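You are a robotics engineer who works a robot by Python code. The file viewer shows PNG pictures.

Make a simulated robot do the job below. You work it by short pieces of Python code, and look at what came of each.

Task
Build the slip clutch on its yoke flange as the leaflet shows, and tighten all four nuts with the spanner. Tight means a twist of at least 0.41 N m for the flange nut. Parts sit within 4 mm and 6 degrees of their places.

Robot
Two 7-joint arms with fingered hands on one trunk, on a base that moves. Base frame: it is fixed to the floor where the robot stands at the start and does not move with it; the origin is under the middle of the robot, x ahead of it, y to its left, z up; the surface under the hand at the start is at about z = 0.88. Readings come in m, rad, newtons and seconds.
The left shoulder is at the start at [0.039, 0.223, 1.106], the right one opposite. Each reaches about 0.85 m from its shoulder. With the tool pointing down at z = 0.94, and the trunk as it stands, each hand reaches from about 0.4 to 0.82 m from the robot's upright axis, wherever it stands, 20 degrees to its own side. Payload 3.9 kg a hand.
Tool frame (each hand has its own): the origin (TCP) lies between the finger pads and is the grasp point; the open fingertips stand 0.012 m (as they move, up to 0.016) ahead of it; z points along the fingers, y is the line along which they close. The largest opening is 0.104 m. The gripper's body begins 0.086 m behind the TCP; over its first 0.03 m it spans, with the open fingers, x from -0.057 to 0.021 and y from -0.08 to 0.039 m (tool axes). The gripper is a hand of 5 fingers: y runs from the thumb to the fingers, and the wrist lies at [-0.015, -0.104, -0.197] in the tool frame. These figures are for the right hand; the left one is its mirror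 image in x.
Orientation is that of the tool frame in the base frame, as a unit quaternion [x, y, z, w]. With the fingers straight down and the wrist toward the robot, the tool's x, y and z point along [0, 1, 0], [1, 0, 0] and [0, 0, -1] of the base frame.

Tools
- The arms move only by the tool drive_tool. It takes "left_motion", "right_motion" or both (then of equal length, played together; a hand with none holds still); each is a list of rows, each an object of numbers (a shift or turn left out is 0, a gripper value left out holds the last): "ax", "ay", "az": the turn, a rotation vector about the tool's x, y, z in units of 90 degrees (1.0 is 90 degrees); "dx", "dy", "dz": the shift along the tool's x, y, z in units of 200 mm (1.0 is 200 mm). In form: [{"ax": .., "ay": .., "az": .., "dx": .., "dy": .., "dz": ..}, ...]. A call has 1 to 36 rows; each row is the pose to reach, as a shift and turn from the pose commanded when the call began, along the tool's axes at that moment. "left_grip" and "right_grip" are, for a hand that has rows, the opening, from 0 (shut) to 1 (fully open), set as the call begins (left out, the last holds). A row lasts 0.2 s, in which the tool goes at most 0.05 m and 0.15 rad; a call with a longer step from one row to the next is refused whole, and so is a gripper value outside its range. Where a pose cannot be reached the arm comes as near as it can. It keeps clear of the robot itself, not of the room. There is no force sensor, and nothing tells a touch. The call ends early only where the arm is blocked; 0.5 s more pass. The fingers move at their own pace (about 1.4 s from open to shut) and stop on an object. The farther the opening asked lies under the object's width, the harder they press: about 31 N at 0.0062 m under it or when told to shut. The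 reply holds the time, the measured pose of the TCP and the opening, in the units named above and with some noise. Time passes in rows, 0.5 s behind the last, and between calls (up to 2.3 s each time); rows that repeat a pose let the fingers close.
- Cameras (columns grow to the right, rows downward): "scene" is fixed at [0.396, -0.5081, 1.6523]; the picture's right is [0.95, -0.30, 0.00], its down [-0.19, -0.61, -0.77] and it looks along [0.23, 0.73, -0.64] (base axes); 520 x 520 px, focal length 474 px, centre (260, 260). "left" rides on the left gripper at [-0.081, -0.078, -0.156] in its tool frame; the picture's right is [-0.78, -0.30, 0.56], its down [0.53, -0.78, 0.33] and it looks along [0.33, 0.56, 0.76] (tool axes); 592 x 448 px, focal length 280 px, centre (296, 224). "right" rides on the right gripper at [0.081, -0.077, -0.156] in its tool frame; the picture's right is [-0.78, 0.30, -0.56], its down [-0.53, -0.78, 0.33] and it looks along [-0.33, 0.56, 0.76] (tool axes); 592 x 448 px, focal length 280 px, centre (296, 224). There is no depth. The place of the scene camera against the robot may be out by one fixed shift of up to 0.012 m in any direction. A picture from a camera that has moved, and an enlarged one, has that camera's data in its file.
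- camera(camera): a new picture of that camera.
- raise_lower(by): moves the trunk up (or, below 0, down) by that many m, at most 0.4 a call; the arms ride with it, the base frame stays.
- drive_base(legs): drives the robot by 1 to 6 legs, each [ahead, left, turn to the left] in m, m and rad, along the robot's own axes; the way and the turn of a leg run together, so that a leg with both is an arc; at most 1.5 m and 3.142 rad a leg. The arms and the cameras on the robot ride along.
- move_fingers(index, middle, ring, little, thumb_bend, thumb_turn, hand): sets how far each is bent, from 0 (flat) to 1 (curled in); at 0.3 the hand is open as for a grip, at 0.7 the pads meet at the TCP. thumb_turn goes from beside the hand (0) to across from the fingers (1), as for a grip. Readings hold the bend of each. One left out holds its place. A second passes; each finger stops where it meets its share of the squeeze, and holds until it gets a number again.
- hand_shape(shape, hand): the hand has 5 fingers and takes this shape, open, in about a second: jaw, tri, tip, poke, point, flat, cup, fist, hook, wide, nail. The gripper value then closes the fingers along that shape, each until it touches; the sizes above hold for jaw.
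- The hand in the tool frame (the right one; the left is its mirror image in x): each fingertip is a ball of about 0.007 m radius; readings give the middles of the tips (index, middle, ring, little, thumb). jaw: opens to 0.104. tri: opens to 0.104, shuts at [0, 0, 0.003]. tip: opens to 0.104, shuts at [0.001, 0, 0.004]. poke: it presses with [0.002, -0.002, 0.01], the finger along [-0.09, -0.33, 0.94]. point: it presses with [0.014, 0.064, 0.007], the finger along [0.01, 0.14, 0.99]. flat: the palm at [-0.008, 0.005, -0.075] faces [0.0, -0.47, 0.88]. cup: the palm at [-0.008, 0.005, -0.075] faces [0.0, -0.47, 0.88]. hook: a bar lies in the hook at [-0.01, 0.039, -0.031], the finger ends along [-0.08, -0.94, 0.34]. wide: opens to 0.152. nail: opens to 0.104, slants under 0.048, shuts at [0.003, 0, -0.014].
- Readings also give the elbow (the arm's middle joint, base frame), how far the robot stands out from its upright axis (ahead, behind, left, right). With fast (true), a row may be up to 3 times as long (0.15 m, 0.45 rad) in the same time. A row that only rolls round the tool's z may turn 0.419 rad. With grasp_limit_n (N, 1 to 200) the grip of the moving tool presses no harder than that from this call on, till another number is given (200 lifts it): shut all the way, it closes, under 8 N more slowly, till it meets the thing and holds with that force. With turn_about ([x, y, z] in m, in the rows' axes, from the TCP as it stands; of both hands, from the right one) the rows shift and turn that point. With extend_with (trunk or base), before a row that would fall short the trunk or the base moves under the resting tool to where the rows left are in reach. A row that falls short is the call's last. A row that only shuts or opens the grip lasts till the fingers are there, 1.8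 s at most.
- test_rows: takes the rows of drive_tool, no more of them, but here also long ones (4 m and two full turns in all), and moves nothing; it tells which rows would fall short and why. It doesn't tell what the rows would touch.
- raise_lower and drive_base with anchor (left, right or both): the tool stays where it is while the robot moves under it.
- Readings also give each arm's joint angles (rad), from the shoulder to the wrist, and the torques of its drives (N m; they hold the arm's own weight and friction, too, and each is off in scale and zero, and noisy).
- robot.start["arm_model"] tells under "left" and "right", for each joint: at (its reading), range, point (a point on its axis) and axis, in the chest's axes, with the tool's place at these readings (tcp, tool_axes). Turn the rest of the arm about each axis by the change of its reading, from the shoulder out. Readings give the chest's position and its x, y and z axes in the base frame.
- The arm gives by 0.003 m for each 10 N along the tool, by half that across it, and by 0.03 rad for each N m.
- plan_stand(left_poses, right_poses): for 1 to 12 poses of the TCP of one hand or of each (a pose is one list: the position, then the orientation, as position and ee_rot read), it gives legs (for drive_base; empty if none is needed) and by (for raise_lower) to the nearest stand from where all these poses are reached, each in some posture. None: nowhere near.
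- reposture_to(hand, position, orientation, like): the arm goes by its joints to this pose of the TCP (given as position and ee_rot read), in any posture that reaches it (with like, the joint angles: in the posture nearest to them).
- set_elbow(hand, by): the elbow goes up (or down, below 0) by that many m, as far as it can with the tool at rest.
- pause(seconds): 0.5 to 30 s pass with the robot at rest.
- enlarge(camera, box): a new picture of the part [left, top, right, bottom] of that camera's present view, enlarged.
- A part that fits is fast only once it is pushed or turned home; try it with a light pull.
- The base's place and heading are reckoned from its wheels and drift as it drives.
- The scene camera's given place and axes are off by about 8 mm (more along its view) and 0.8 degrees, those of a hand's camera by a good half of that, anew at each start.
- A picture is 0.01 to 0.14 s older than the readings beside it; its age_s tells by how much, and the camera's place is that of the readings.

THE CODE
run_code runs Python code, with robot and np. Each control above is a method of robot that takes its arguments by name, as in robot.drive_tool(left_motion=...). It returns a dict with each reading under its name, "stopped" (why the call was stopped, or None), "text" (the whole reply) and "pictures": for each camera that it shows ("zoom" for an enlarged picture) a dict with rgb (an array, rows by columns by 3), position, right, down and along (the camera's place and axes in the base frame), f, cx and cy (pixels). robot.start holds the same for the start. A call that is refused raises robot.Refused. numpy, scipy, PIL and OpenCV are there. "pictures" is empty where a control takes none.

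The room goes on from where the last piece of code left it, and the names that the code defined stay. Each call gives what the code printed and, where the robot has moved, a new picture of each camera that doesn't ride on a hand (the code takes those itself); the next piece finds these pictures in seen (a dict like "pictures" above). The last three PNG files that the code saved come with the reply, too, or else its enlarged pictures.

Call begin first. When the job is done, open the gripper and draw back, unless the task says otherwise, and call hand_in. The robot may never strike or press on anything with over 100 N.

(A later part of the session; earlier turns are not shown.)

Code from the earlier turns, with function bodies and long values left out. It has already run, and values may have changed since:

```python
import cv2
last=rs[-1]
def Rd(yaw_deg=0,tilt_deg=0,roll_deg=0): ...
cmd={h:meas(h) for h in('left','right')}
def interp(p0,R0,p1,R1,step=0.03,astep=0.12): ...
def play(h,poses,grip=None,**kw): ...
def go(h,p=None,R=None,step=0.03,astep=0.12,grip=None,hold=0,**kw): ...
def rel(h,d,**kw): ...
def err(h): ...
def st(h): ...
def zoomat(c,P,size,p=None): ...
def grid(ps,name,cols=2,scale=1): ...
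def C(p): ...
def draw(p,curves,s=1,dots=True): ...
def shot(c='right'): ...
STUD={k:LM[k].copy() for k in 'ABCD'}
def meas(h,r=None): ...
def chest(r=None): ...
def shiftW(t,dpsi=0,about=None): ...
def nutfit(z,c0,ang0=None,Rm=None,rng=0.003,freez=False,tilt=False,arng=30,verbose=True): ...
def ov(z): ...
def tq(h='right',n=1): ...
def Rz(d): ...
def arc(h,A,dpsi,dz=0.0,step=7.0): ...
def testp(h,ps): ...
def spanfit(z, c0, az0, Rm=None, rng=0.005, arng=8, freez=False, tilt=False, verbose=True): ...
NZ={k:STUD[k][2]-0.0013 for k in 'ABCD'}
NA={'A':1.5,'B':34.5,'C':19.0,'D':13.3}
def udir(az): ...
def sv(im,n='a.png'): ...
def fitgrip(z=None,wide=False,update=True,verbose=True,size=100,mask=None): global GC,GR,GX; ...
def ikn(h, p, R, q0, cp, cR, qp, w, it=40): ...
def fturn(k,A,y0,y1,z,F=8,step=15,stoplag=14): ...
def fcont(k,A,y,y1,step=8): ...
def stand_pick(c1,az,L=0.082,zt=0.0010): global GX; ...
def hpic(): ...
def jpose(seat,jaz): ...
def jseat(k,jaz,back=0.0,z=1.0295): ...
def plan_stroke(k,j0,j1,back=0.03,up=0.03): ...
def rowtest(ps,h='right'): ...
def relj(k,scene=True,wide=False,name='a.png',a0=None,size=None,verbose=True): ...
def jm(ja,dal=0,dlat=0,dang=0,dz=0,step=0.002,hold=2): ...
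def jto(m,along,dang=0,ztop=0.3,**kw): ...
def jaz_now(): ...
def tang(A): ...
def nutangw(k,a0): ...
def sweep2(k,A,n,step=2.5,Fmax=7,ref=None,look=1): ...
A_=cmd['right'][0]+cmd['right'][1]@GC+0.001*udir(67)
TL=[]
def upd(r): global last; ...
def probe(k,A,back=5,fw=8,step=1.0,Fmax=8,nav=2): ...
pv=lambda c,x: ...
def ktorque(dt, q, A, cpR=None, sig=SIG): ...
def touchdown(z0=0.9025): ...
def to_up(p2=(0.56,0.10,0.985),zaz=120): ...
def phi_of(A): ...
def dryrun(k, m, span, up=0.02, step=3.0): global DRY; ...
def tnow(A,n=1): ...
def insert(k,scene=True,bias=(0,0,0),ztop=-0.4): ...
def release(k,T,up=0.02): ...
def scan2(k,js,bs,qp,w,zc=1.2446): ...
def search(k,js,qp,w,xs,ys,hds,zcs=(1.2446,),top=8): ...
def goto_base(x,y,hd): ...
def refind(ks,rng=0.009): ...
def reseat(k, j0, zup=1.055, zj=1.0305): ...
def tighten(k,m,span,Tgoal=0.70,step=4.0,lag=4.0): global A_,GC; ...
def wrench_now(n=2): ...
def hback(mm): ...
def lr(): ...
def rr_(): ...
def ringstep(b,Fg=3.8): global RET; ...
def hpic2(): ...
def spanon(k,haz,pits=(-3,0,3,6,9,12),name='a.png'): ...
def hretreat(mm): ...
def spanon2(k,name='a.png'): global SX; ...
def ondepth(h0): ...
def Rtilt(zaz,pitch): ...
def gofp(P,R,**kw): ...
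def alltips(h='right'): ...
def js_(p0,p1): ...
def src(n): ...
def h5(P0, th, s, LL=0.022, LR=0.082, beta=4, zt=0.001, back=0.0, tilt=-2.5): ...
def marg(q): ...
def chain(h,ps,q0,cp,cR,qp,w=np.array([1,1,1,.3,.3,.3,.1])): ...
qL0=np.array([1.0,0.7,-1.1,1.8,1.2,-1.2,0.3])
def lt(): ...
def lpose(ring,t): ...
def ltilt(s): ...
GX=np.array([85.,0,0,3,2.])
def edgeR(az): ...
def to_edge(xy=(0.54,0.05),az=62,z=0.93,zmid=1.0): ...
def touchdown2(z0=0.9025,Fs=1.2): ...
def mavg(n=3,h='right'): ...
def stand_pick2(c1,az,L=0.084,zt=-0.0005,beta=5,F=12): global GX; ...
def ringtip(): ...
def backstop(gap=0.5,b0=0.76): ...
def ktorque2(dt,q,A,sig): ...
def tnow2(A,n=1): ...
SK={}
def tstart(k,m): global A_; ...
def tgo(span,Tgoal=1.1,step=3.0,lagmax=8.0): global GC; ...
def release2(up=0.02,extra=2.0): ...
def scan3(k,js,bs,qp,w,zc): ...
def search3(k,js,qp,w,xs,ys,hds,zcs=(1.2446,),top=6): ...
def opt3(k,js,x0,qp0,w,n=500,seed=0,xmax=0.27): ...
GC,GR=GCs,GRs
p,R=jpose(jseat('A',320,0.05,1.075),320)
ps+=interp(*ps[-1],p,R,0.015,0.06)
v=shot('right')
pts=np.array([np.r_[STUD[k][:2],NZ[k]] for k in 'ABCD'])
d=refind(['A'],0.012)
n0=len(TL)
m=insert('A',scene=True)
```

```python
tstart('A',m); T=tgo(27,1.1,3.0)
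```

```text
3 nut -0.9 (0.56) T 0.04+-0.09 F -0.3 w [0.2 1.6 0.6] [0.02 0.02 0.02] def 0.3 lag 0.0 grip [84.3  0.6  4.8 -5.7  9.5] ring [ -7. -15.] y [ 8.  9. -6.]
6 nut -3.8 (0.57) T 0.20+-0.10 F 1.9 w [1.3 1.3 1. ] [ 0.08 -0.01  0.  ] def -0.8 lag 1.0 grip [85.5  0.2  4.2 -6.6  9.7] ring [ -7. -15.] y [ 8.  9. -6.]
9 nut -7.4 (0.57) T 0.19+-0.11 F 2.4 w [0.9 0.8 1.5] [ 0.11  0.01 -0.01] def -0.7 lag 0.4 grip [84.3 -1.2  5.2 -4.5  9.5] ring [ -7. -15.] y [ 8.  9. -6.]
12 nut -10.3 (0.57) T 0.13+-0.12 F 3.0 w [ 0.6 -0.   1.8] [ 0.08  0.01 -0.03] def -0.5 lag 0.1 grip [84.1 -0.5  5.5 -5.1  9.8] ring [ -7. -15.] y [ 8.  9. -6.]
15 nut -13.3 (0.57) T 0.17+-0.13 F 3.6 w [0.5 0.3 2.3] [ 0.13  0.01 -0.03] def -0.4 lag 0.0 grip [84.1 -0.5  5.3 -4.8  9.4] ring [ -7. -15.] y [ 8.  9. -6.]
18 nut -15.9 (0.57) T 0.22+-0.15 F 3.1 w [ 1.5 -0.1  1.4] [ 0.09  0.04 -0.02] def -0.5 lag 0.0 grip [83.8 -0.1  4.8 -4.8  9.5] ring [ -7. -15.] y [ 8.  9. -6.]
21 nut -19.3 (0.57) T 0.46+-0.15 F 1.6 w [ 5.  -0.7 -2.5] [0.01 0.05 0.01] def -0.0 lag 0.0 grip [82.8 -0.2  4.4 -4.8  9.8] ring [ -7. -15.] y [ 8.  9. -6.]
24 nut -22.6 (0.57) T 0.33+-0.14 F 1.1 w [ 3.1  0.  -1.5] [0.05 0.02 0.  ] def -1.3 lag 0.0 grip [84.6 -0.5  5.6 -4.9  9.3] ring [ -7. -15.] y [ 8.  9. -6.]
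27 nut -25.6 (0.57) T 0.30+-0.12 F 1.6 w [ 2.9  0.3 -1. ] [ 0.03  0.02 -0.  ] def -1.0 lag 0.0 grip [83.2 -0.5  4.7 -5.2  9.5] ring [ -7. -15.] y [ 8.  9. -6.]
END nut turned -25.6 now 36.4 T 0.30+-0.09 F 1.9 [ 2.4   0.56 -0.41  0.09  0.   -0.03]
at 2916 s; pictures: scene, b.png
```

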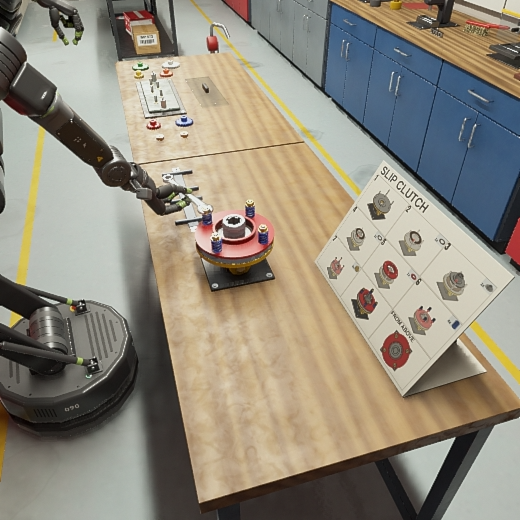

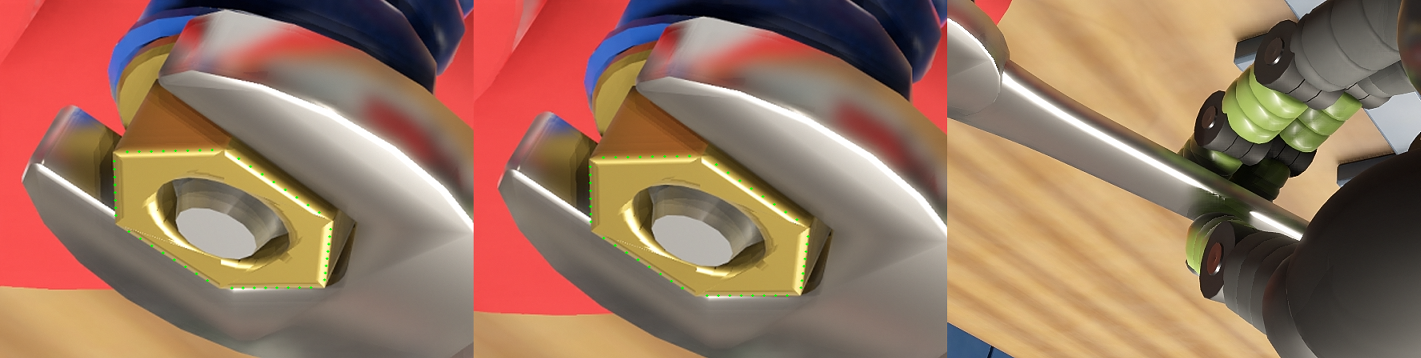

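```python
TOT={'A':25.6,'B':0}
release2(0.025,extra=1.5); j0=300+NA['A']; print(j0)
reseat('A',j0); m=relj('A',scene=True,wide=True)
n0=len(TL); dryrun('A',m,60); rr_()
for t,q,_,_ in TL[n0:][::3]: print(round(t,1),q.round(2))
```

```text
back 1.5 err [1.3 0.1 0.7]
grip L,depth,pitch,beta,roll [83.2 -0.7  5.4 -4.1 10.3] seat [ 82.4 -11.7  -7.1] score 0.63
jaw az -85.9 nut -83.6 pull 0.9
[0.69, 0.67, 0.78, 1.0, 0.69, 1.0] [[8.0, 8.0, 4.0], [-7.0, 9.0, 5.0], [-25.0, -7.0, -15.0], [-2.0, -6.0, 2.0]]
grip L,depth,pitch,beta,roll [83.6  0.4  5.7 -4.3 10.2] seat [ 82.6 -12.3  -6.4] score 0.6
nut [0.5473 0.4087 1.0292] ang -22.0 score 0.54 axis [0. 0. 1.]
337.9905876882798
right p [0.4356 0.4355 1.0269] err mm [-0.1  3.8  0.4] deg [ 0.03  0.05 -0.  ] w 0.003 q [ 0.38  1.39 -0.46  1.35  2.16 -1.55  1.58] t 2925.7
grip L,depth,pitch,beta,roll [82.7 -0.8  4.2 -4.1 11.4] seat [82.  -9.9 -7.3] score 0.49
 wrist: along 34.3 lat -6.7 jaw top rel nut top 0.6 | jaw az -21.3 nut 38.3 dang -0.4 normal [ 0.014 -0.01   1.   ] nut [0.5474 0.4065 1.0292]
 both : along 36.1 lat -11.2 jaw top rel nut top -2.7 | scene jaw az -21.9 nut 38.2 miss 0.1 ray angle 7
dry run short at 6.0 (array([-2.5207,  4.3628,  1.111 ]), array([0.3334, 0.0524, 0.0524]))
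<string>:11: RankWarning: Polyfit may be poorly conditioned
dry 172.4 169.4 resid [0. 0. 0. 0. 0. 0. 0.] q [ 0.6   1.27 -0.45  1.17  2.02 -1.74  1.61] [ 0.53  1.31 -0.44  1.23  2.07 -1.66  1.65]
[0.69, 0.67, 0.78, 1.0, 0.69, 1.0] [[8.0, 8.0, 4.0], [-7.0, 9.0, 5.0], [-25.0, -7.0, -15.0], [-2.0, -6.0, 2.0]]
2927.1 [ 0.42  1.41 -0.44  1.37  2.17 -1.59  1.62]
2931.0 [ 0.66  1.23 -0.48  1.1   1.97 -1.81  1.55]
2933.0 [ 0.6   1.26 -0.45  1.15  2.02 -1.76  1.59]
at 2936 s; pictures: scene, a.png
```

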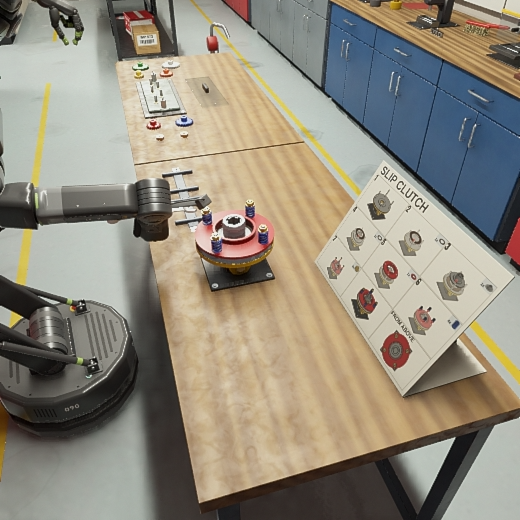

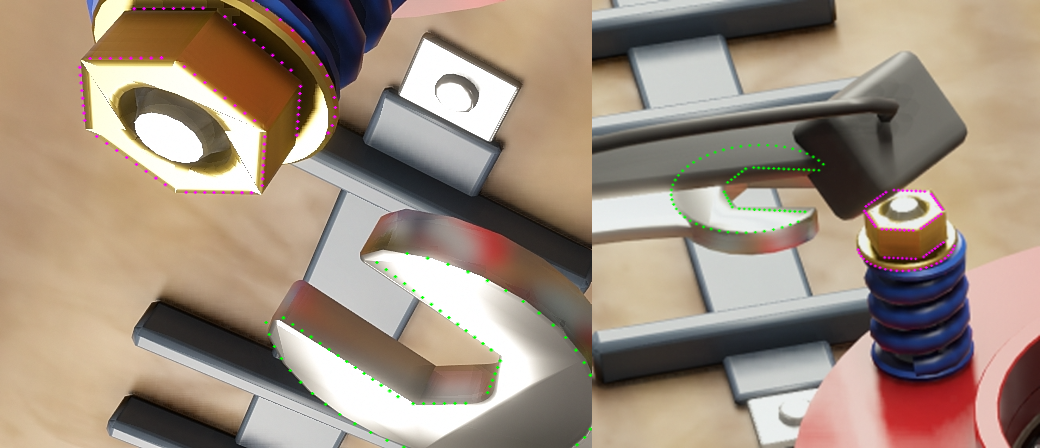

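```python
CL=np.array([-0.081,-0.078,-0.156]); ML=np.array([[-0.78,-0.30,0.56],[0.53,-0.78,0.33],[0.33,0.56,0.76]]).T
def leftviews(N,azs,els,ds,top=8):
    cp,cR=chest(); q0=np.array(last['left_joint angles']); o=[]
    for az in azs:
        for el in els:
            for d in ds:
                cpos=N+d*np.array([np.cos(np.radians(el))*np.cos(np.radians(az)),np.cos(np.radians(el))*np.sin(np.radians(az)),np.sin(np.radians(el))])
                for yaw in range(-120,61,15):
                    for tilt in (-40,-20,0,20,40):
                        R=Rd(yaw,tilt); v=(R@ML).T@(N-cpos); u_,v_=296+280*v[0]/v[2],224+280*v[1]/v[2]
                        if v[2]<0 or not(345<u_<520 and 70<v_<380): continue
                        p=cpos-R@CL
                        if p[2]<1.0: continue
                        q,ok=ikn('left',p,R,qL0,cp,cR,qL0,np.array([1,1,1,.3,.3,.3,.1]),it=25)
                        if ok: o.append((marg(q),az,el,d,yaw,tilt,p,round(u_),round(v_),q.round(1)))
    o.sort(key=lambda t:-(min(t[0],0.3)-t[3]))
    for r in o[:top]: print(round(r[0],2),*r[1:6],r[6].round(3),*r[7:])
    return o
o=leftviews(np.r_[STUD['A'][:2],1.029],(75,90,105),(20,30),(0.38,0.45,0.52))
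```

```text
0.41 105 20 0.38 -60 -40 [0.605 0.656 1.09 ] 472 149 [ 1.2  0.  -1.1  1.1  1.4 -0.4 -0.4]
0.32 105 30 0.38 -60 -40 [0.612 0.629 1.15 ] 503 202 [ 1.3 -0.1 -1.1  1.   1.4 -0.5 -0.3]
0.3 105 20 0.38 -75 -40 [0.574 0.621 1.09 ] 396 193 [ 1.2 -0.1 -1.1  0.9  1.9 -0.6 -1. ]
0.29 105 30 0.38 -60 -20 [0.595 0.658 1.099] 433 108 [ 1.3 -0.1 -1.1  1.   1.3 -0.8 -0.2]
0.51 105 20 0.45 -75 -40 [0.557 0.684 1.114] 396 193 [ 1.2  0.1 -1.1  1.2  1.8 -0.7 -0.8]
0.6 105 20 0.45 -60 -40 [0.588 0.72  1.114] 472 149 [ 1.1  0.2 -1.1  1.4  1.4 -0.5 -0.3]
0.31 105 30 0.45 -90 -40 [0.527 0.626 1.185] 368 275 [ 1.3 -0.1 -1.   1.   2.1 -0.9 -1. ]
0.41 105 30 0.45 -75 -40 [0.566 0.652 1.185] 427 237 [ 1.3  0.  -1.1  1.1  1.8 -0.7 -0.7]
at 2936 s; pictures: none, as the robot has not moved
```

```python
o=leftviews(np.r_[STUD['A'][:2],1.029],(100,),(22,),(0.48,),top=3); r=o[0]; pLv,RLv=r[6],Rd(r[4],r[5])
ps=interp(*cmd['left'],pLv,RLv,0.03,0.1); print(testp('left',ps)); play('left',ps+[ps[-1]]); st('left')
SECOND='left'; LOFF=np.zeros(3)
def relj(k,scene=True,wide=False,name='a.png',a0=None,size=None,verbose=True):
    global LOFF
    p,R=meas('right'); N=np.r_[STUD[k][:2],NZ[k]]; c0=p+R@GC; dist=np.linalg.norm(c0-N)
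    size=size or (100 if dist<0.015 else 125)
    z=zoomat('right',(c0+N)/2,size); fitgrip(z,wide=wide,verbose=verbose); o1=z['ov']; cw=p+R@GC; Rj=R@GR; ja=np.degrees(np.arctan2(Rj[1,0],Rj[0,0]))
    nw,an,_=nutfit(z,N,NA[k] if a0 is None else a0,rng=0.0054,arng=7.5,verbose=False); ims=[draw(z,[o1,z['ov']])]
    u,v=udir(ja),udir(ja+90); d=nw-cw
    if verbose: print(f' wrist: along {d@u*1000:.1f} lat {d@v*1000:.1f} jaw top rel nut top {-d[2]*1000:.1f} | jaw az {ja:.1f} nut {an%60:.1f} dang {(an-ja+30)%60-30:.1f} normal',Rj[:,2].round(3),'nut',nw.round(4))
    if scene:
        zs=zoomat(SECOND,(c0+N)/2+LOFF,44 if SECOND=='scene' else 70)
        ns,ans,_=nutfit(zs,N+LOFF,an,rng=0.0096 if wide else 0.0048,arng=0,verbose=False); o2=zs['ov']; LOFF=ns-N
        cs,as_,_=spanfit(zs,cw+ns-nw,ja,rng=0.0064,arng=0,verbose=False); im=draw(zs,[zs['ov'],o2]); ims.append(cv2.resize(im,(int(im.shape[1]*448/im.shape[0]),448)))
        A=np.zeros((3,3)); b=np.zeros(3); rays=[]
        for cp_,cj,nn,w in ((C(z)['position'],cw,nw,4.),(C(zs)['position'],cs,ns,1.)):
            dv=(cj-cp_)/np.linalg.norm(cj-cp_); M=w*(np.eye(3)-np.outer(dv,dv)); A+=M; b+=M@(cj-nn); rays.append((dv,cj-nn))
        A+=0.03*np.eye(3); b+=0.03*(cw-nw)
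        d=-np.linalg.solve(A,b); dv,o=rays[1]; miss=np.linalg.norm((np.eye(3)-np.outer(dv,dv))@(-d-o))
        if verbose: print(f' both : along {d@u*1000:.1f} lat {d@v*1000:.1f} jaw top rel nut top {-d[2]*1000:.1f} | 2nd jaw az {as_:.1f} nut {ans%60:.1f} miss {miss*1000:.1f} ray angle {np.degrees(np.arccos(rays[0][0]@rays[1][0])):.0f}')
    if name: sv(np.hstack(ims),name)
    return d@u*1000,d@v*1000,-d[2]*1000,ja,an
v=shot('left'); sv(draw(v,[pts],s=1.3),'b.png'); m=relj('A',wide=True); print(LOFF)
```

```text
0.42 100 22 0.48 -90 -40 [0.551 0.688 1.139] 361 229 [ 1.3  0.  -1.   0.9  2.2 -1.  -1.2]
0.51 100 22 0.48 -75 -40 [0.59  0.714 1.139] 425 188 [ 1.2  0.1 -1.   1.1  2.  -0.7 -0.9]
0.5 100 22 0.48 -75 -20 [0.581 0.746 1.089] 363 99 [ 1.3  0.1 -1.1  1.1  1.7 -1.  -0.7]
every row is in reach
left p [0.5507 0.6868 1.1436] err mm [-0.2 -0.7  4.2] deg [0.23 0.15 0.07] w 0.0098 q [ 1.21 -0.03 -0.86  0.95  1.94 -1.07 -1.08] t 2941.5
grip L,depth,pitch,beta,roll [81.6 -1.1  3.8 -3.3 12.3] seat [81.1 -9.3 -6.4] score 0.47
 wrist: along 33.3 lat -6.9 jaw top rel nut top 0.6 | jaw az -20.6 nut 37.1 dang -2.3 normal [ 0.021 -0.036  0.999] nut [0.5462 0.4062 1.0292]
 both : along 33.1 lat -6.5 jaw top rel nut top 0.9 | 2nd jaw az -20.4 nut 37.9 miss 0.3 ray angle 122
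[-0.0001  0.0104  0.    ]
at 2942 s; pictures: scene, b.png, a.png
```

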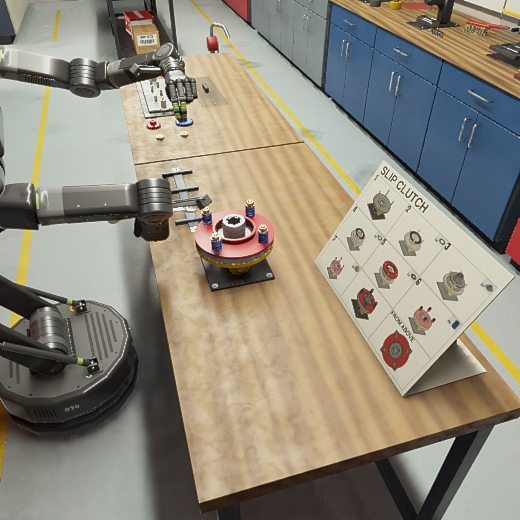

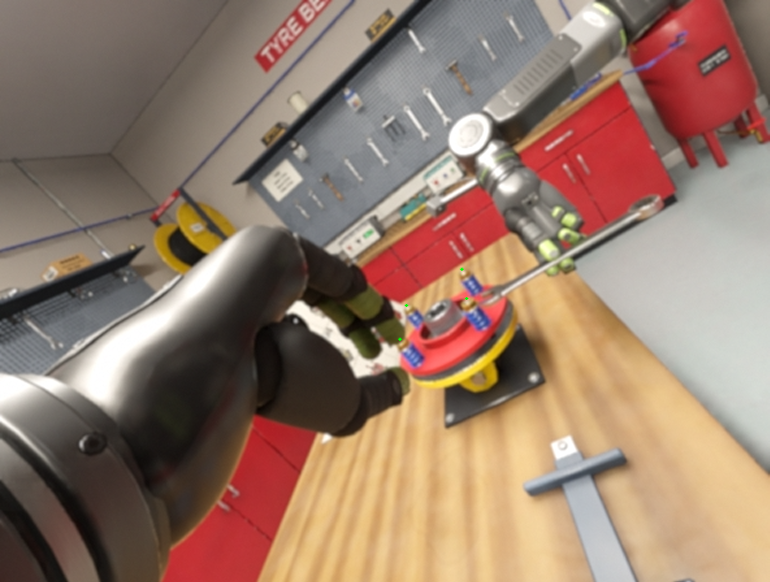

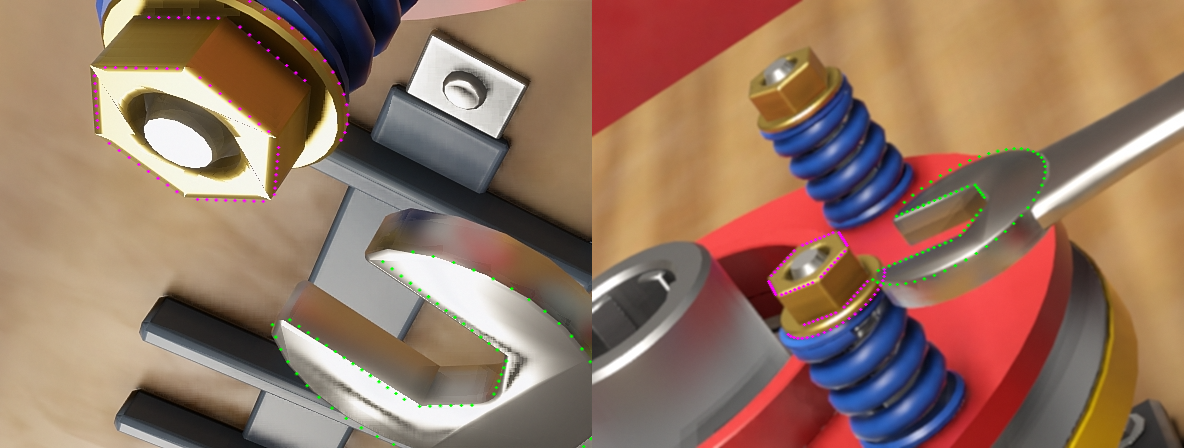

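```python
def dryrun(k,m,span,up=0.02,step=3.0,pre=0):
    global DRY
    al,lat,dz,ja,an=m; home=cmd['right']; s=home[0]+home[1]@GC+udir(ja)*al/1000+udir(ja+90)*lat/1000
    rel('right',[0,0,up-dz/1000],step=0.005); jm(ja,dal=al,dlat=lat,step=0.006,hold=0)
    play('right',arc('right',s,5.0+pre,step=3)); play('right',arc('right',s,-2.5)); ph0=phi_of(s); rows=[]
    for i in range(int(np.ceil((span+pre+2.5)/step))):
        ps=arc('right',s,-step); r=play('right',ps+[ps[-1]]); rows.append((ph0-step*(i+1),tq(),np.array(last['right_joint angles']),last['t'])); e=err('right')
        if np.linalg.norm(e[0])>8 or np.linalg.norm(e[1])>1.5 or r.get('stopped'): print('dry run short at',step*(i+1),e); break
    x=np.array([r[0] for r in rows]); T=np.array([r[1] for r in rows]); Q=np.array([r[2] for r in rows]); c=np.polyfit(x-x.mean(),T,2 if len(x)<14 else 4)
    DRY=(x.mean(),c,x.min(),x.max()); print('dry',x.max().round(1),x.min().round(1),'resid',(T-np.array([pv(c,v) for v in x-x.mean()])).std(0).round(2),'q',Q[0].round(2),Q[-1].round(2),'max dq',np.abs(np.diff(Q,axis=0)).max().round(2),'at',x[1:][np.abs(np.diff(Q,axis=0)).max(1).argmax()].round(0))
    Rr=home[1]@cmd['right'][1].T; ang=np.degrees(np.arctan2(Rr[1,0],Rr[0,0])); play('right',arc('right',s,ang,step=4))
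    go('right',np.r_[home[0][:2],cmd['right'][0][2]],home[1],step=0.006); go('right',*home,step=0.005,hold=2)
dryrun('A',m,60); rr_()
m=insert('A',scene=True); print(m); rr_()
```

```text
dry 172.8 112.8 resid [0.28 0.34 0.18 0.21 0.07 0.06 0.03] q [ 0.56  1.28 -0.43  1.21  2.03 -1.72  1.62] [-0.3   2.03 -0.29  2.03  2.27 -0.12  2.73] max dq 0.1 at 152.0
[0.69, 0.67, 0.78, 1.0, 0.69, 1.0] [[8.0, 8.0, 4.0], [-7.0, 9.0, 5.0], [-25.0, -7.0, -15.0], [-2.0, -6.0, 2.0]]
grip L,depth,pitch,beta,roll [84.5  0.7  4.5 -3.6 12.6] seat [ 83.8 -10.6  -5.3] score 0.57
 wrist: along 35.3 lat -8.4 jaw top rel nut top -0.1 | jaw az -20.7 nut 37.1 dang -2.2 normal [ 0.006 -0.037  0.999] nut [0.5476 0.4059 1.0292]
 both : along 34.7 lat -6.8 jaw top rel nut top 1.1 | 2nd jaw az -17.8 nut 38.1 miss 0.3 ray angle 122
grip L,depth,pitch,beta,roll [83.6  0.7  4.2 -4.4 12.2] seat [ 82.9 -10.1  -6.3] score 0.62
 wrist: along 21.9 lat 0.6 jaw top rel nut top 0.3 | jaw az -23.2 nut 37.3 dang 0.5 normal [ 0.004 -0.028  1.   ] nut [0.5473 0.4074 1.0292]
 both : along 21.8 lat 0.5 jaw top rel nut top 0.3 | 2nd jaw az -19.2 nut 37.8 miss 0.5 ray angle 122
grip L,depth,pitch,beta,roll [85.   1.6  5.1 -4.7 12.1] seat [ 84.1 -11.5  -5.9] score 0.67
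 wrist: along 13.3 lat 1.6 jaw top rel nut top 1.4 | jaw az -23.3 nut 38.0 dang 1.3 normal [-0.012 -0.023  1.   ] nut [0.5483 0.4091 1.0292]
 both : along 13.4 lat 1.2 jaw top rel nut top 1.1 | 2nd jaw az -19.2 nut 37.9 miss 0.4 ray angle 122
  push 0.4
grip L,depth,pitch,beta,roll [82.2  0.4  5.7 -5.2 10.7] seat [ 81.1 -12.   -7.6] score 0.7
 wrist: along 5.0 lat 3.5 jaw top rel nut top 2.2 | jaw az -23.8 nut 36.3 dang 0.2 normal [-0.021  0.001  1.   ] nut [0.5471 0.4094 1.0292]
 both : along 6.0 lat 0.6 jaw top rel nut top 0.2 | 2nd jaw az -26.7 nut 39.1 miss 0.6 ray angle 123
  push -0.5
grip L,depth,pitch,beta,roll [83.3 -0.   5.9 -6.6 10.4] seat [ 81.9 -12.5 -10. ] score 0.72
 wrist: along 0.1 lat 2.5 jaw top rel nut top 1.3 | jaw az -25.1 nut 41.1 dang 6.2 normal [-0.028  0.01   1.   ] nut [0.5481 0.4085 1.0292]
 both : along 0.9 lat 0.8 jaw top rel nut top 0.1 | 2nd jaw az -25.1 nut 38.7 miss 0.1 ray angle 123
  push 1.2
[np.float64(0.8582657404001477), np.float64(0.7972781762260513), np.float64(0.13015781669126872), np.float64(-25.120936552941526), np.float64(41.05315391932356)]
[0.69, 0.67, 0.78, 1.0, 0.69, 1.0] [[8.0, 8.0, 4.0], [-7.0, 9.0, 5.0], [-25.0, -7.0, -15.0], [-2.0, -6.0, 2.0]]
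at 2977 s; pictures: scene, t.png, a.png
```

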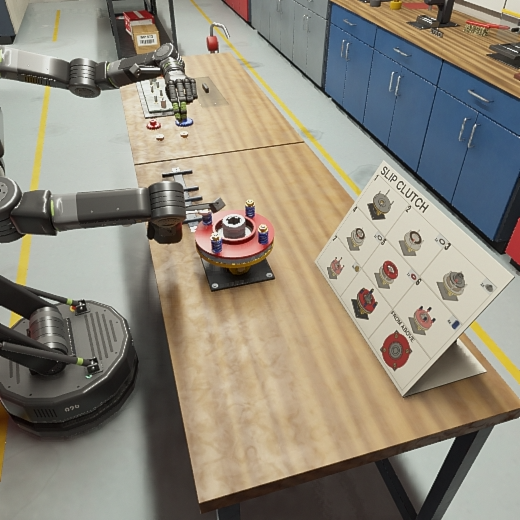

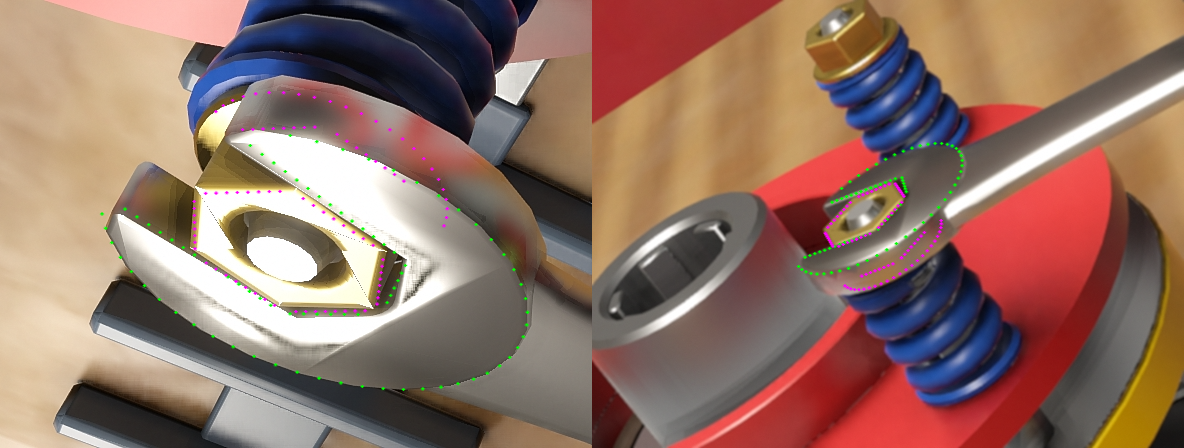

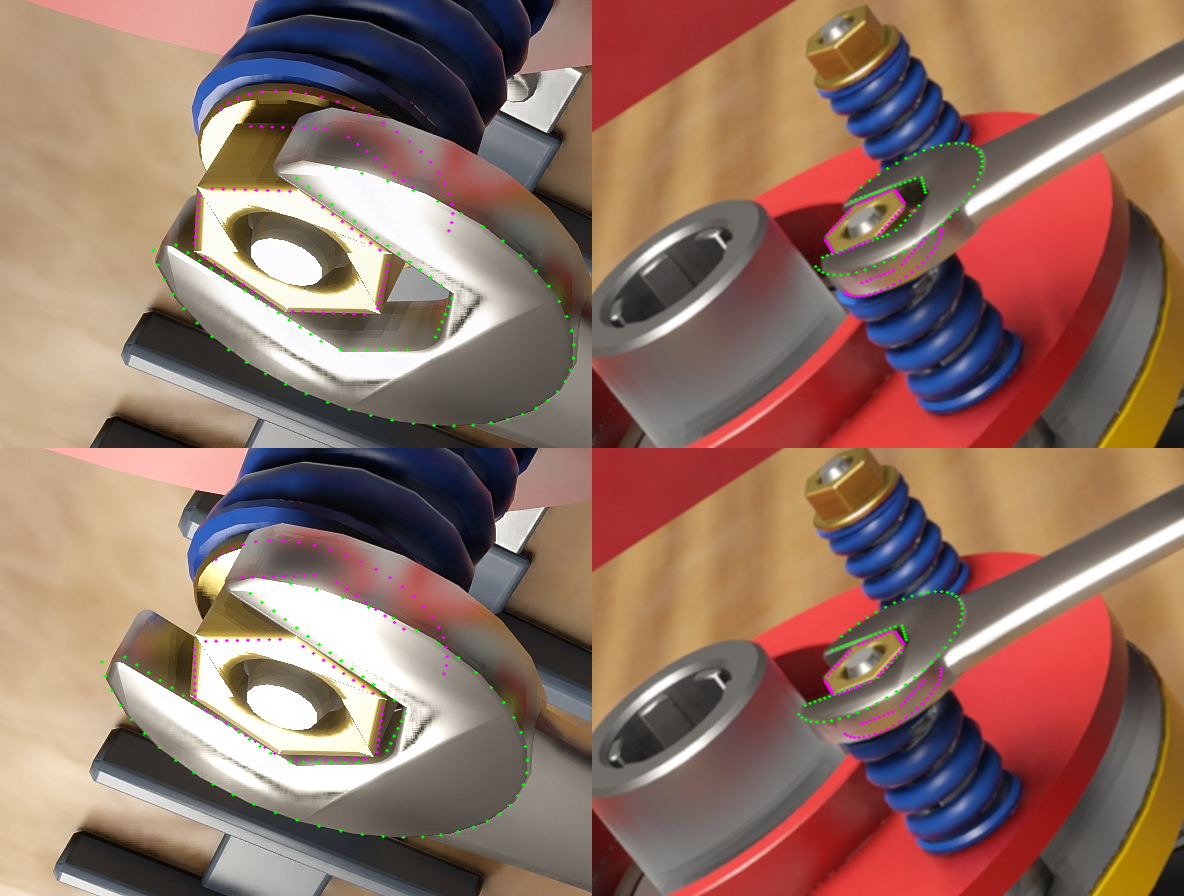

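```python
def tgo(span,Tgoal=1.1,step=3.0,lagmax=8.0,btgt=0.0,quiet=1):
    global GC
    k=SK['k']; i=0
    while SK['done']<span-0.1:
        d=min(step,span-SK['done']); p,R=arc('right',A_,-d,-0.0015/360*d)[-1]
        e=meas('right')[0]-cmd['right'][0]-SK['e0']; phi,tv,L=tang(A_); lm=np.degrees(-(e@tv)/L)
        want=float(np.clip(lm+0.5*d*(1-SK['rate'])*(SK['done']>2),0,lagmax)); dl=float(np.clip(0.7*(want-SK['lag']),-1,d)); SK['lag']+=dl
        SK.setdefault('bs',[]); bm=np.mean(SK['bs'][-3:]) if len(SK['bs'])>=2 else btgt; db=float(np.clip((btgt-bm)*0.25,-0.8,0.8)) if abs(btgt-bm)>1.5 and abs(SK.get('db',0))<8 else 0; SK['db']=SK.get('db',0)+db
        R=Rz(dl-db)@R
        r=play('right',[(p,R)]*2); SK['done']+=d
        T,s,w,F=tnow2(A_); z=fitgrip(verbose=False); SK['bs'].append(GX[3]); aprev=NA[k]; a,z2,sc=nutangw(k,NA[k]-d*max(SK['rate'],0.3)); NA[k]=a
        SK['rate']=float(np.clip(0.5*SK['rate']+0.5*(aprev-a)/d,0,1)); SK['Ts'].append(T); SK['ims'].append(ov(z2)); Tt=np.array(last['right_fingertips'])*1000
        e=meas('right')[0]-cmd['right'][0]-SK['e0']; phi,tv,L=tang(A_); df=-(e@tv)*1000; SK['hist'].append((SK['done'],a,T,F,df)); i+=1
        if i%quiet==0 or T>0.7 or SK['rate']<0.6: print(f"{SK['done']:.0f} nut {a-SK['a0']:.1f} ({sc:.2f}) T {T:.2f}+-{s:.2f} F {F:.1f} w",w.round(1)[:3],w.round(2)[3],f"def {df:.1f} lag {SK['lag']:.1f} db {SK['db']:.1f} grip",GX.round(1),'ring',Tt[2,1:].round(0),'y',Tt[[0,1,4],1].round(0))
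        if np.mean(SK['Ts'][-2:])>Tgoal and len(SK['Ts'])>1 or T>Tgoal+0.15 or df>9 or r.get('stopped'): print('torque reached'); break
        if SK['rate']<0.5 and SK['done']>12 and step>2: print('nut slows'); break
        if np.mean([GX[1],SK.get('d1',0)])<-3.5 or abs(GX[3])>11 or Tt[2,1]>-1 or abs(GX[2])>9.5: print('grip moved',GX.round(1)); break
        SK['d1']=GX[1]
    T,s,w,F=tnow2(A_,3); print(f"END nut turned {NA[k]-SK['a0']:.1f} now {NA[k]%60:.1f} T {T:.2f}+-{s:.2f} F {F:.1f}",w.round(2))
    grid(SK['ims'][-2:]+[zoomat('right',meas('right')[0]+0.01*meas('right')[1][:,0],170)['rgb']],'b.png',3,0.8); return T
_ts=tstart
def tstart(k,m): SK.clear(); _ts(k,m)
m[4]=37.8; m[3]=-23.; tstart('A',m); T=tgo(61,1.1,3.0,btgt=-1,quiet=2)
```

```text
3 nut 0.6 (0.57) T 0.11+-0.08 F 0.4 w [0.5 0.3 0.1] 0.06 def 1.5 lag 0.0 db 0.0 grip [83.9  0.   5.8 -5.9 11.6] ring [ -7. -15.] y [ 8.  9. -6.]
6 nut 0.0 (0.57) T 0.16+-0.08 F 1.3 w [ 1.7  1.5 -0.2] 0.02 def 3.1 lag 1.7 db 0.0 grip [82.7 -1.9  6.3 -5.2 10.4] ring [ -7. -15.] y [ 8.  9. -6.]
9 nut -2.9 (0.56) T 0.22+-0.08 F 1.9 w [ 2.2  2.5 -0.1] 0.03 def 3.9 lag 3.0 db 0.8 grip [83.7 -1.2  6.  -5.5 10.1] ring [ -7. -15.] y [ 8.  9. -6.]
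12 nut -6.7 (0.57) T 0.25+-0.07 F 3.0 w [ 2.9 -1.3  0.1] 0.0 def 1.9 lag 3.2 db 1.6 grip [85.1  0.9  6.2 -8.1 10.5] ring [ -7. -15.] y [ 8.  9. -6.]
18 nut -13.7 (0.59) T 0.19+-0.07 F 1.2 w [ 1.2 -1.8 -0.2] 0.09 def 2.0 lag 1.2 db 3.2 grip [83.6 -0.1  6.3 -3.  10.4] ring [ -7. -15.] y [ 8.  9. -6.]
24 nut -19.4 (0.60) T 0.04+-0.08 F 0.0 w [-0.5 -1.9  0.1] 0.08 def 2.0 lag 1.3 db 4.6 grip [84.  -1.8  7.3 -0.  10.2] ring [ -9. -14.] y [ 8.  9. -6.]
30 nut -25.4 (0.61) T 0.17+-0.08 F 1.6 w [-0.  -2.7  0.3] 0.18 def 3.6 lag 1.3 db 4.6 grip [82.4 -0.7  7.5 -0.3  9.7] ring [ -9. -14.] y [ 8.  9. -6.]
36 nut -31.1 (0.61) T 0.30+-0.09 F 4.9 w [ 1.7 -3.9  0.6] 0.15 def 3.5 lag 1.8 db 4.6 grip [83.1 -1.4  6.8 -1.5 10. ] ring [ -8. -14.] y [ 8.  9. -6.]
42 nut -37.0 (0.61) T 0.31+-0.10 F 6.5 w [ 2.1 -5.   0.1] 0.13 def 2.8 lag 2.1 db 4.6 grip [82.9 -0.6  5.6 -2.3 10.3] ring [ -8. -14.] y [ 8.  9. -6.]
48 nut -42.7 (0.62) T 0.46+-0.12 F 6.4 w [ 3.6 -5.5 -1.4] 0.15 def 5.1 lag 1.9 db 4.6 grip [82.6  0.2  8.1 -0.2  9.8] ring [ -7. -16.] y [ 8.  9. -6.]
54 nut -48.5 (0.60) T 0.39+-0.15 F 6.9 w [ 2.7 -4.5  0.9] 0.15 def 3.8 lag 2.9 db 4.6 grip [81.5  1.8  7.  -1.9  9.7] ring [ -7. -16.] y [ 8.  9. -7.]
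60 nut -54.9 (0.62) T 0.50+-0.14 F 5.1 w [ 2.9 -4.6  0. ] 0.25 def 3.2 lag 1.9 db 4.6 grip [84.  -0.3  7.  -2.  10.3] ring [ -8. -15.] y [ 8.  9. -7.]
END nut turned -55.6 now 42.2 T 0.05+-0.10 F 4.3 [-2.59 -3.22  4.08  0.28 -0.08 -0.05]
at 2993 s; pictures: scene, b.png
```

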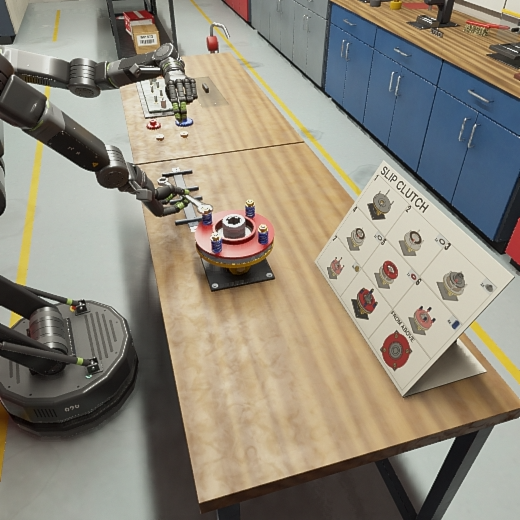

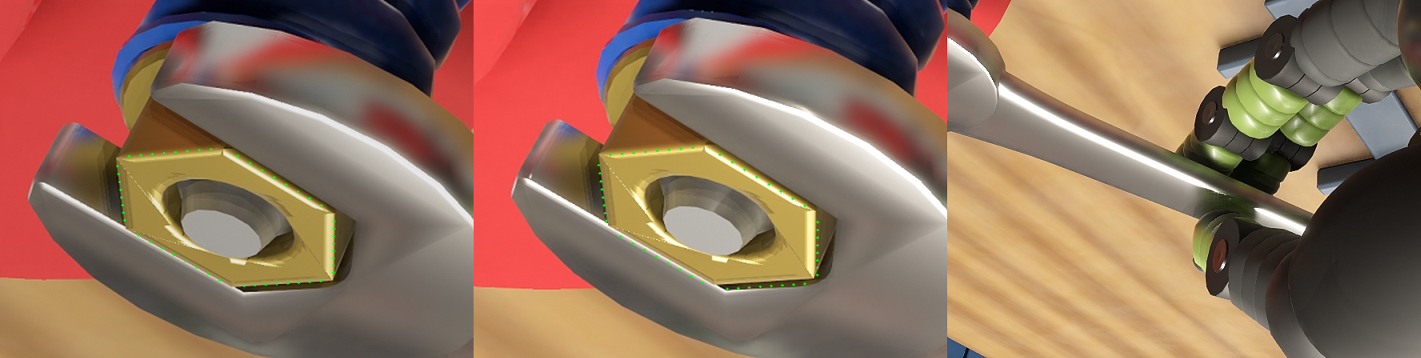

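```python
TOT['A']+=55.6
def again(k,jlo,span=60,extra=1.5,dry=True):
    release2(0.025,extra=extra); j0=jlo+(NA[k]-jlo)%60; print('start at',round(j0,1))
    reseat(k,j0); m=relj(k,scene=True,wide=True)
    if dry: dryrun(k,m,span)
    m=insert(k,scene=True); rr_(); return m
m=again('A',292); print(m)
```

```text
back 3.9 err [-0.6  0.6  0.4]
grip L,depth,pitch,beta,roll [80.7 -0.4  6.1 -0.1  9.5] seat [ 79.9 -12.5  -1. ] score 0.62
jaw az -80.2 nut -77.8 pull 5.0
[0.69, 0.67, 0.78, 1.0, 0.69, 1.0] [[8.0, 8.0, 4.0], [-7.0, 9.0, 5.0], [-25.0, -8.0, -15.0], [-3.0, -6.0, 2.0]]
grip L,depth,pitch,beta,roll [82.5 -0.7  6.3 -3.4 11.3] seat [ 81.5 -13.   -6.1] score 0.56
nut [0.5468 0.4089 1.0292] ang -16.5 score 0.58 axis [0. 0. 1.]
start at 343.5
right p [0.4338 0.4235 1.0269] err mm [-1.7  3.3  0.3] deg [ 0.32 -0.14 -0.04] w 0.0032 q [ 0.45  1.34 -0.45  1.28  2.08 -1.68  1.58] t 3003.9
grip L,depth,pitch,beta,roll [81.3  0.7  6.5 -4.  12.2] seat [ 80.2 -13.1  -5.5] score 0.59
 wrist: along 33.7 lat -2.0 jaw top rel nut top 0.5 | jaw az -18.1 nut 43.0 dang 1.2 normal [ 0.012 -0.009  1.   ] nut [0.5465 0.407  1.0292]
 both : along 33.7 lat -2.4 jaw top rel nut top 0.2 | 2nd jaw az -14.9 nut 43.7 miss 0.5 ray angle 123
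dry 176.6 116.6 resid [0.27 0.26 0.16 0.17 0.05 0.05 0.03] q [ 0.67  1.22 -0.46  1.12  1.95 -1.84  1.61] [-0.18  1.89 -0.29  1.98  2.16 -0.31  2.76] max dq 0.12 at 117.0
grip L,depth,pitch,beta,roll [82.3 -0.5  7.4 -2.6 12.6] seat [ 81.1 -14.5  -4.9] score 0.67
 wrist: along 33.1 lat -1.1 jaw top rel nut top 1.5 | jaw az -16.9 nut 43.1 dang 0.0 normal [ 0.005 -0.021  1.   ] nut [0.5478 0.4079 1.0292]
 both : along 33.0 lat -1.2 jaw top rel nut top 1.5 | 2nd jaw az -15.1 nut 43.2 miss 0.6 ray angle 123
grip L,depth,pitch,beta,roll [82.9 -2.4  7.3 -3.5 12. ] seat [ 81.6 -14.4  -8. ] score 0.7
 wrist: along 20.9 lat 0.2 jaw top rel nut top -0.2 | jaw az -17.7 nut 42.5 dang 0.2 normal [ 0.003 -0.009  1.   ] nut [0.5486 0.4073 1.0292]
 both : along 21.2 lat -0.9 jaw top rel nut top -0.9 | 2nd jaw az -18.9 nut 43.6 miss 0.3 ray angle 123
grip L,depth,pitch,beta,roll [81.9 -1.5  7.3 -2.8 12.4] seat [ 80.7 -14.3  -6.1] score 0.72
 wrist: along 21.6 lat 1.8 jaw top rel nut top 1.7 | jaw az -16.6 nut 42.9 dang -0.5 normal [ 0.007 -0.017  1.   ] nut [0.5483 0.409  1.0292]
 both : along 21.9 lat 0.7 jaw top rel nut top 1.0 | 2nd jaw az -15.6 nut 42.9 miss 0.6 ray angle 124
grip L,depth,pitch,beta,roll [81.8 -1.7  6.6 -4.3 12.7] seat [ 80.7 -13.2  -8.4] score 0.61
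 wrist: along 12.6 lat 0.7 jaw top rel nut top -0.1 | jaw az -18.0 nut 44.2 dang 2.2 normal [ 0.015 -0.02   1.   ] nut [0.5463 0.4071 1.0292]
 both : along 12.5 lat 0.7 jaw top rel nut top -0.1 | 2nd jaw az -15.0 nut 41.2 miss 0.0 ray angle 123
  push 0.0
grip L,depth,pitch,beta,roll [81.4 -0.5  6.4 -4.5 12. ] seat [ 80.3 -13.   -7.4] score 0.71
 wrist: along 7.7 lat 0.7 jaw top rel nut top 0.1 | jaw az -18.3 nut 43.2 dang 1.5 normal [ 0.017 -0.006  1.   ] nut [0.5479 0.4078 1.0292]
 both : along 7.7 lat 0.5 jaw top rel nut top -0.0 | 2nd jaw az -18.9 nut 42.2 miss 0.1 ray angle 123
  push 0.8
grip L,depth,pitch,beta,roll [82.3 -2.4  7.6 -4.7 11.8] seat [ 80.8 -14.8  -9.7] score 0.71
 wrist: along 0.5 lat 1.6 jaw top rel nut top 0.6 | jaw az -18.2 nut 44.0 dang 2.2 normal [-0.005 -0.003  1.   ] nut [0.5483 0.4079 1.0292]
 both : along 1.0 lat 0.4 jaw top rel nut top -0.2 | 2nd jaw az -18.5 nut 43.2 miss 0.1 ray angle 124
  push 2.8
[0.69, 0.67, 0.78, 1.0, 0.69, 1.0] [[8.0, 8.0, 4.0], [-7.0, 9.0, 5.0], [-25.0, -8.0, -15.0], [-3.0, -6.0, 2.0]]
[np.float64(1.0152714482553948), np.float64(0.39856077257904576), np.float64(-0.19268087152195063), np.float64(-18.213333895100064), np.float64(43.956778035184115)]
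at 3036 s; pictures: scene, t.png, a.png
```

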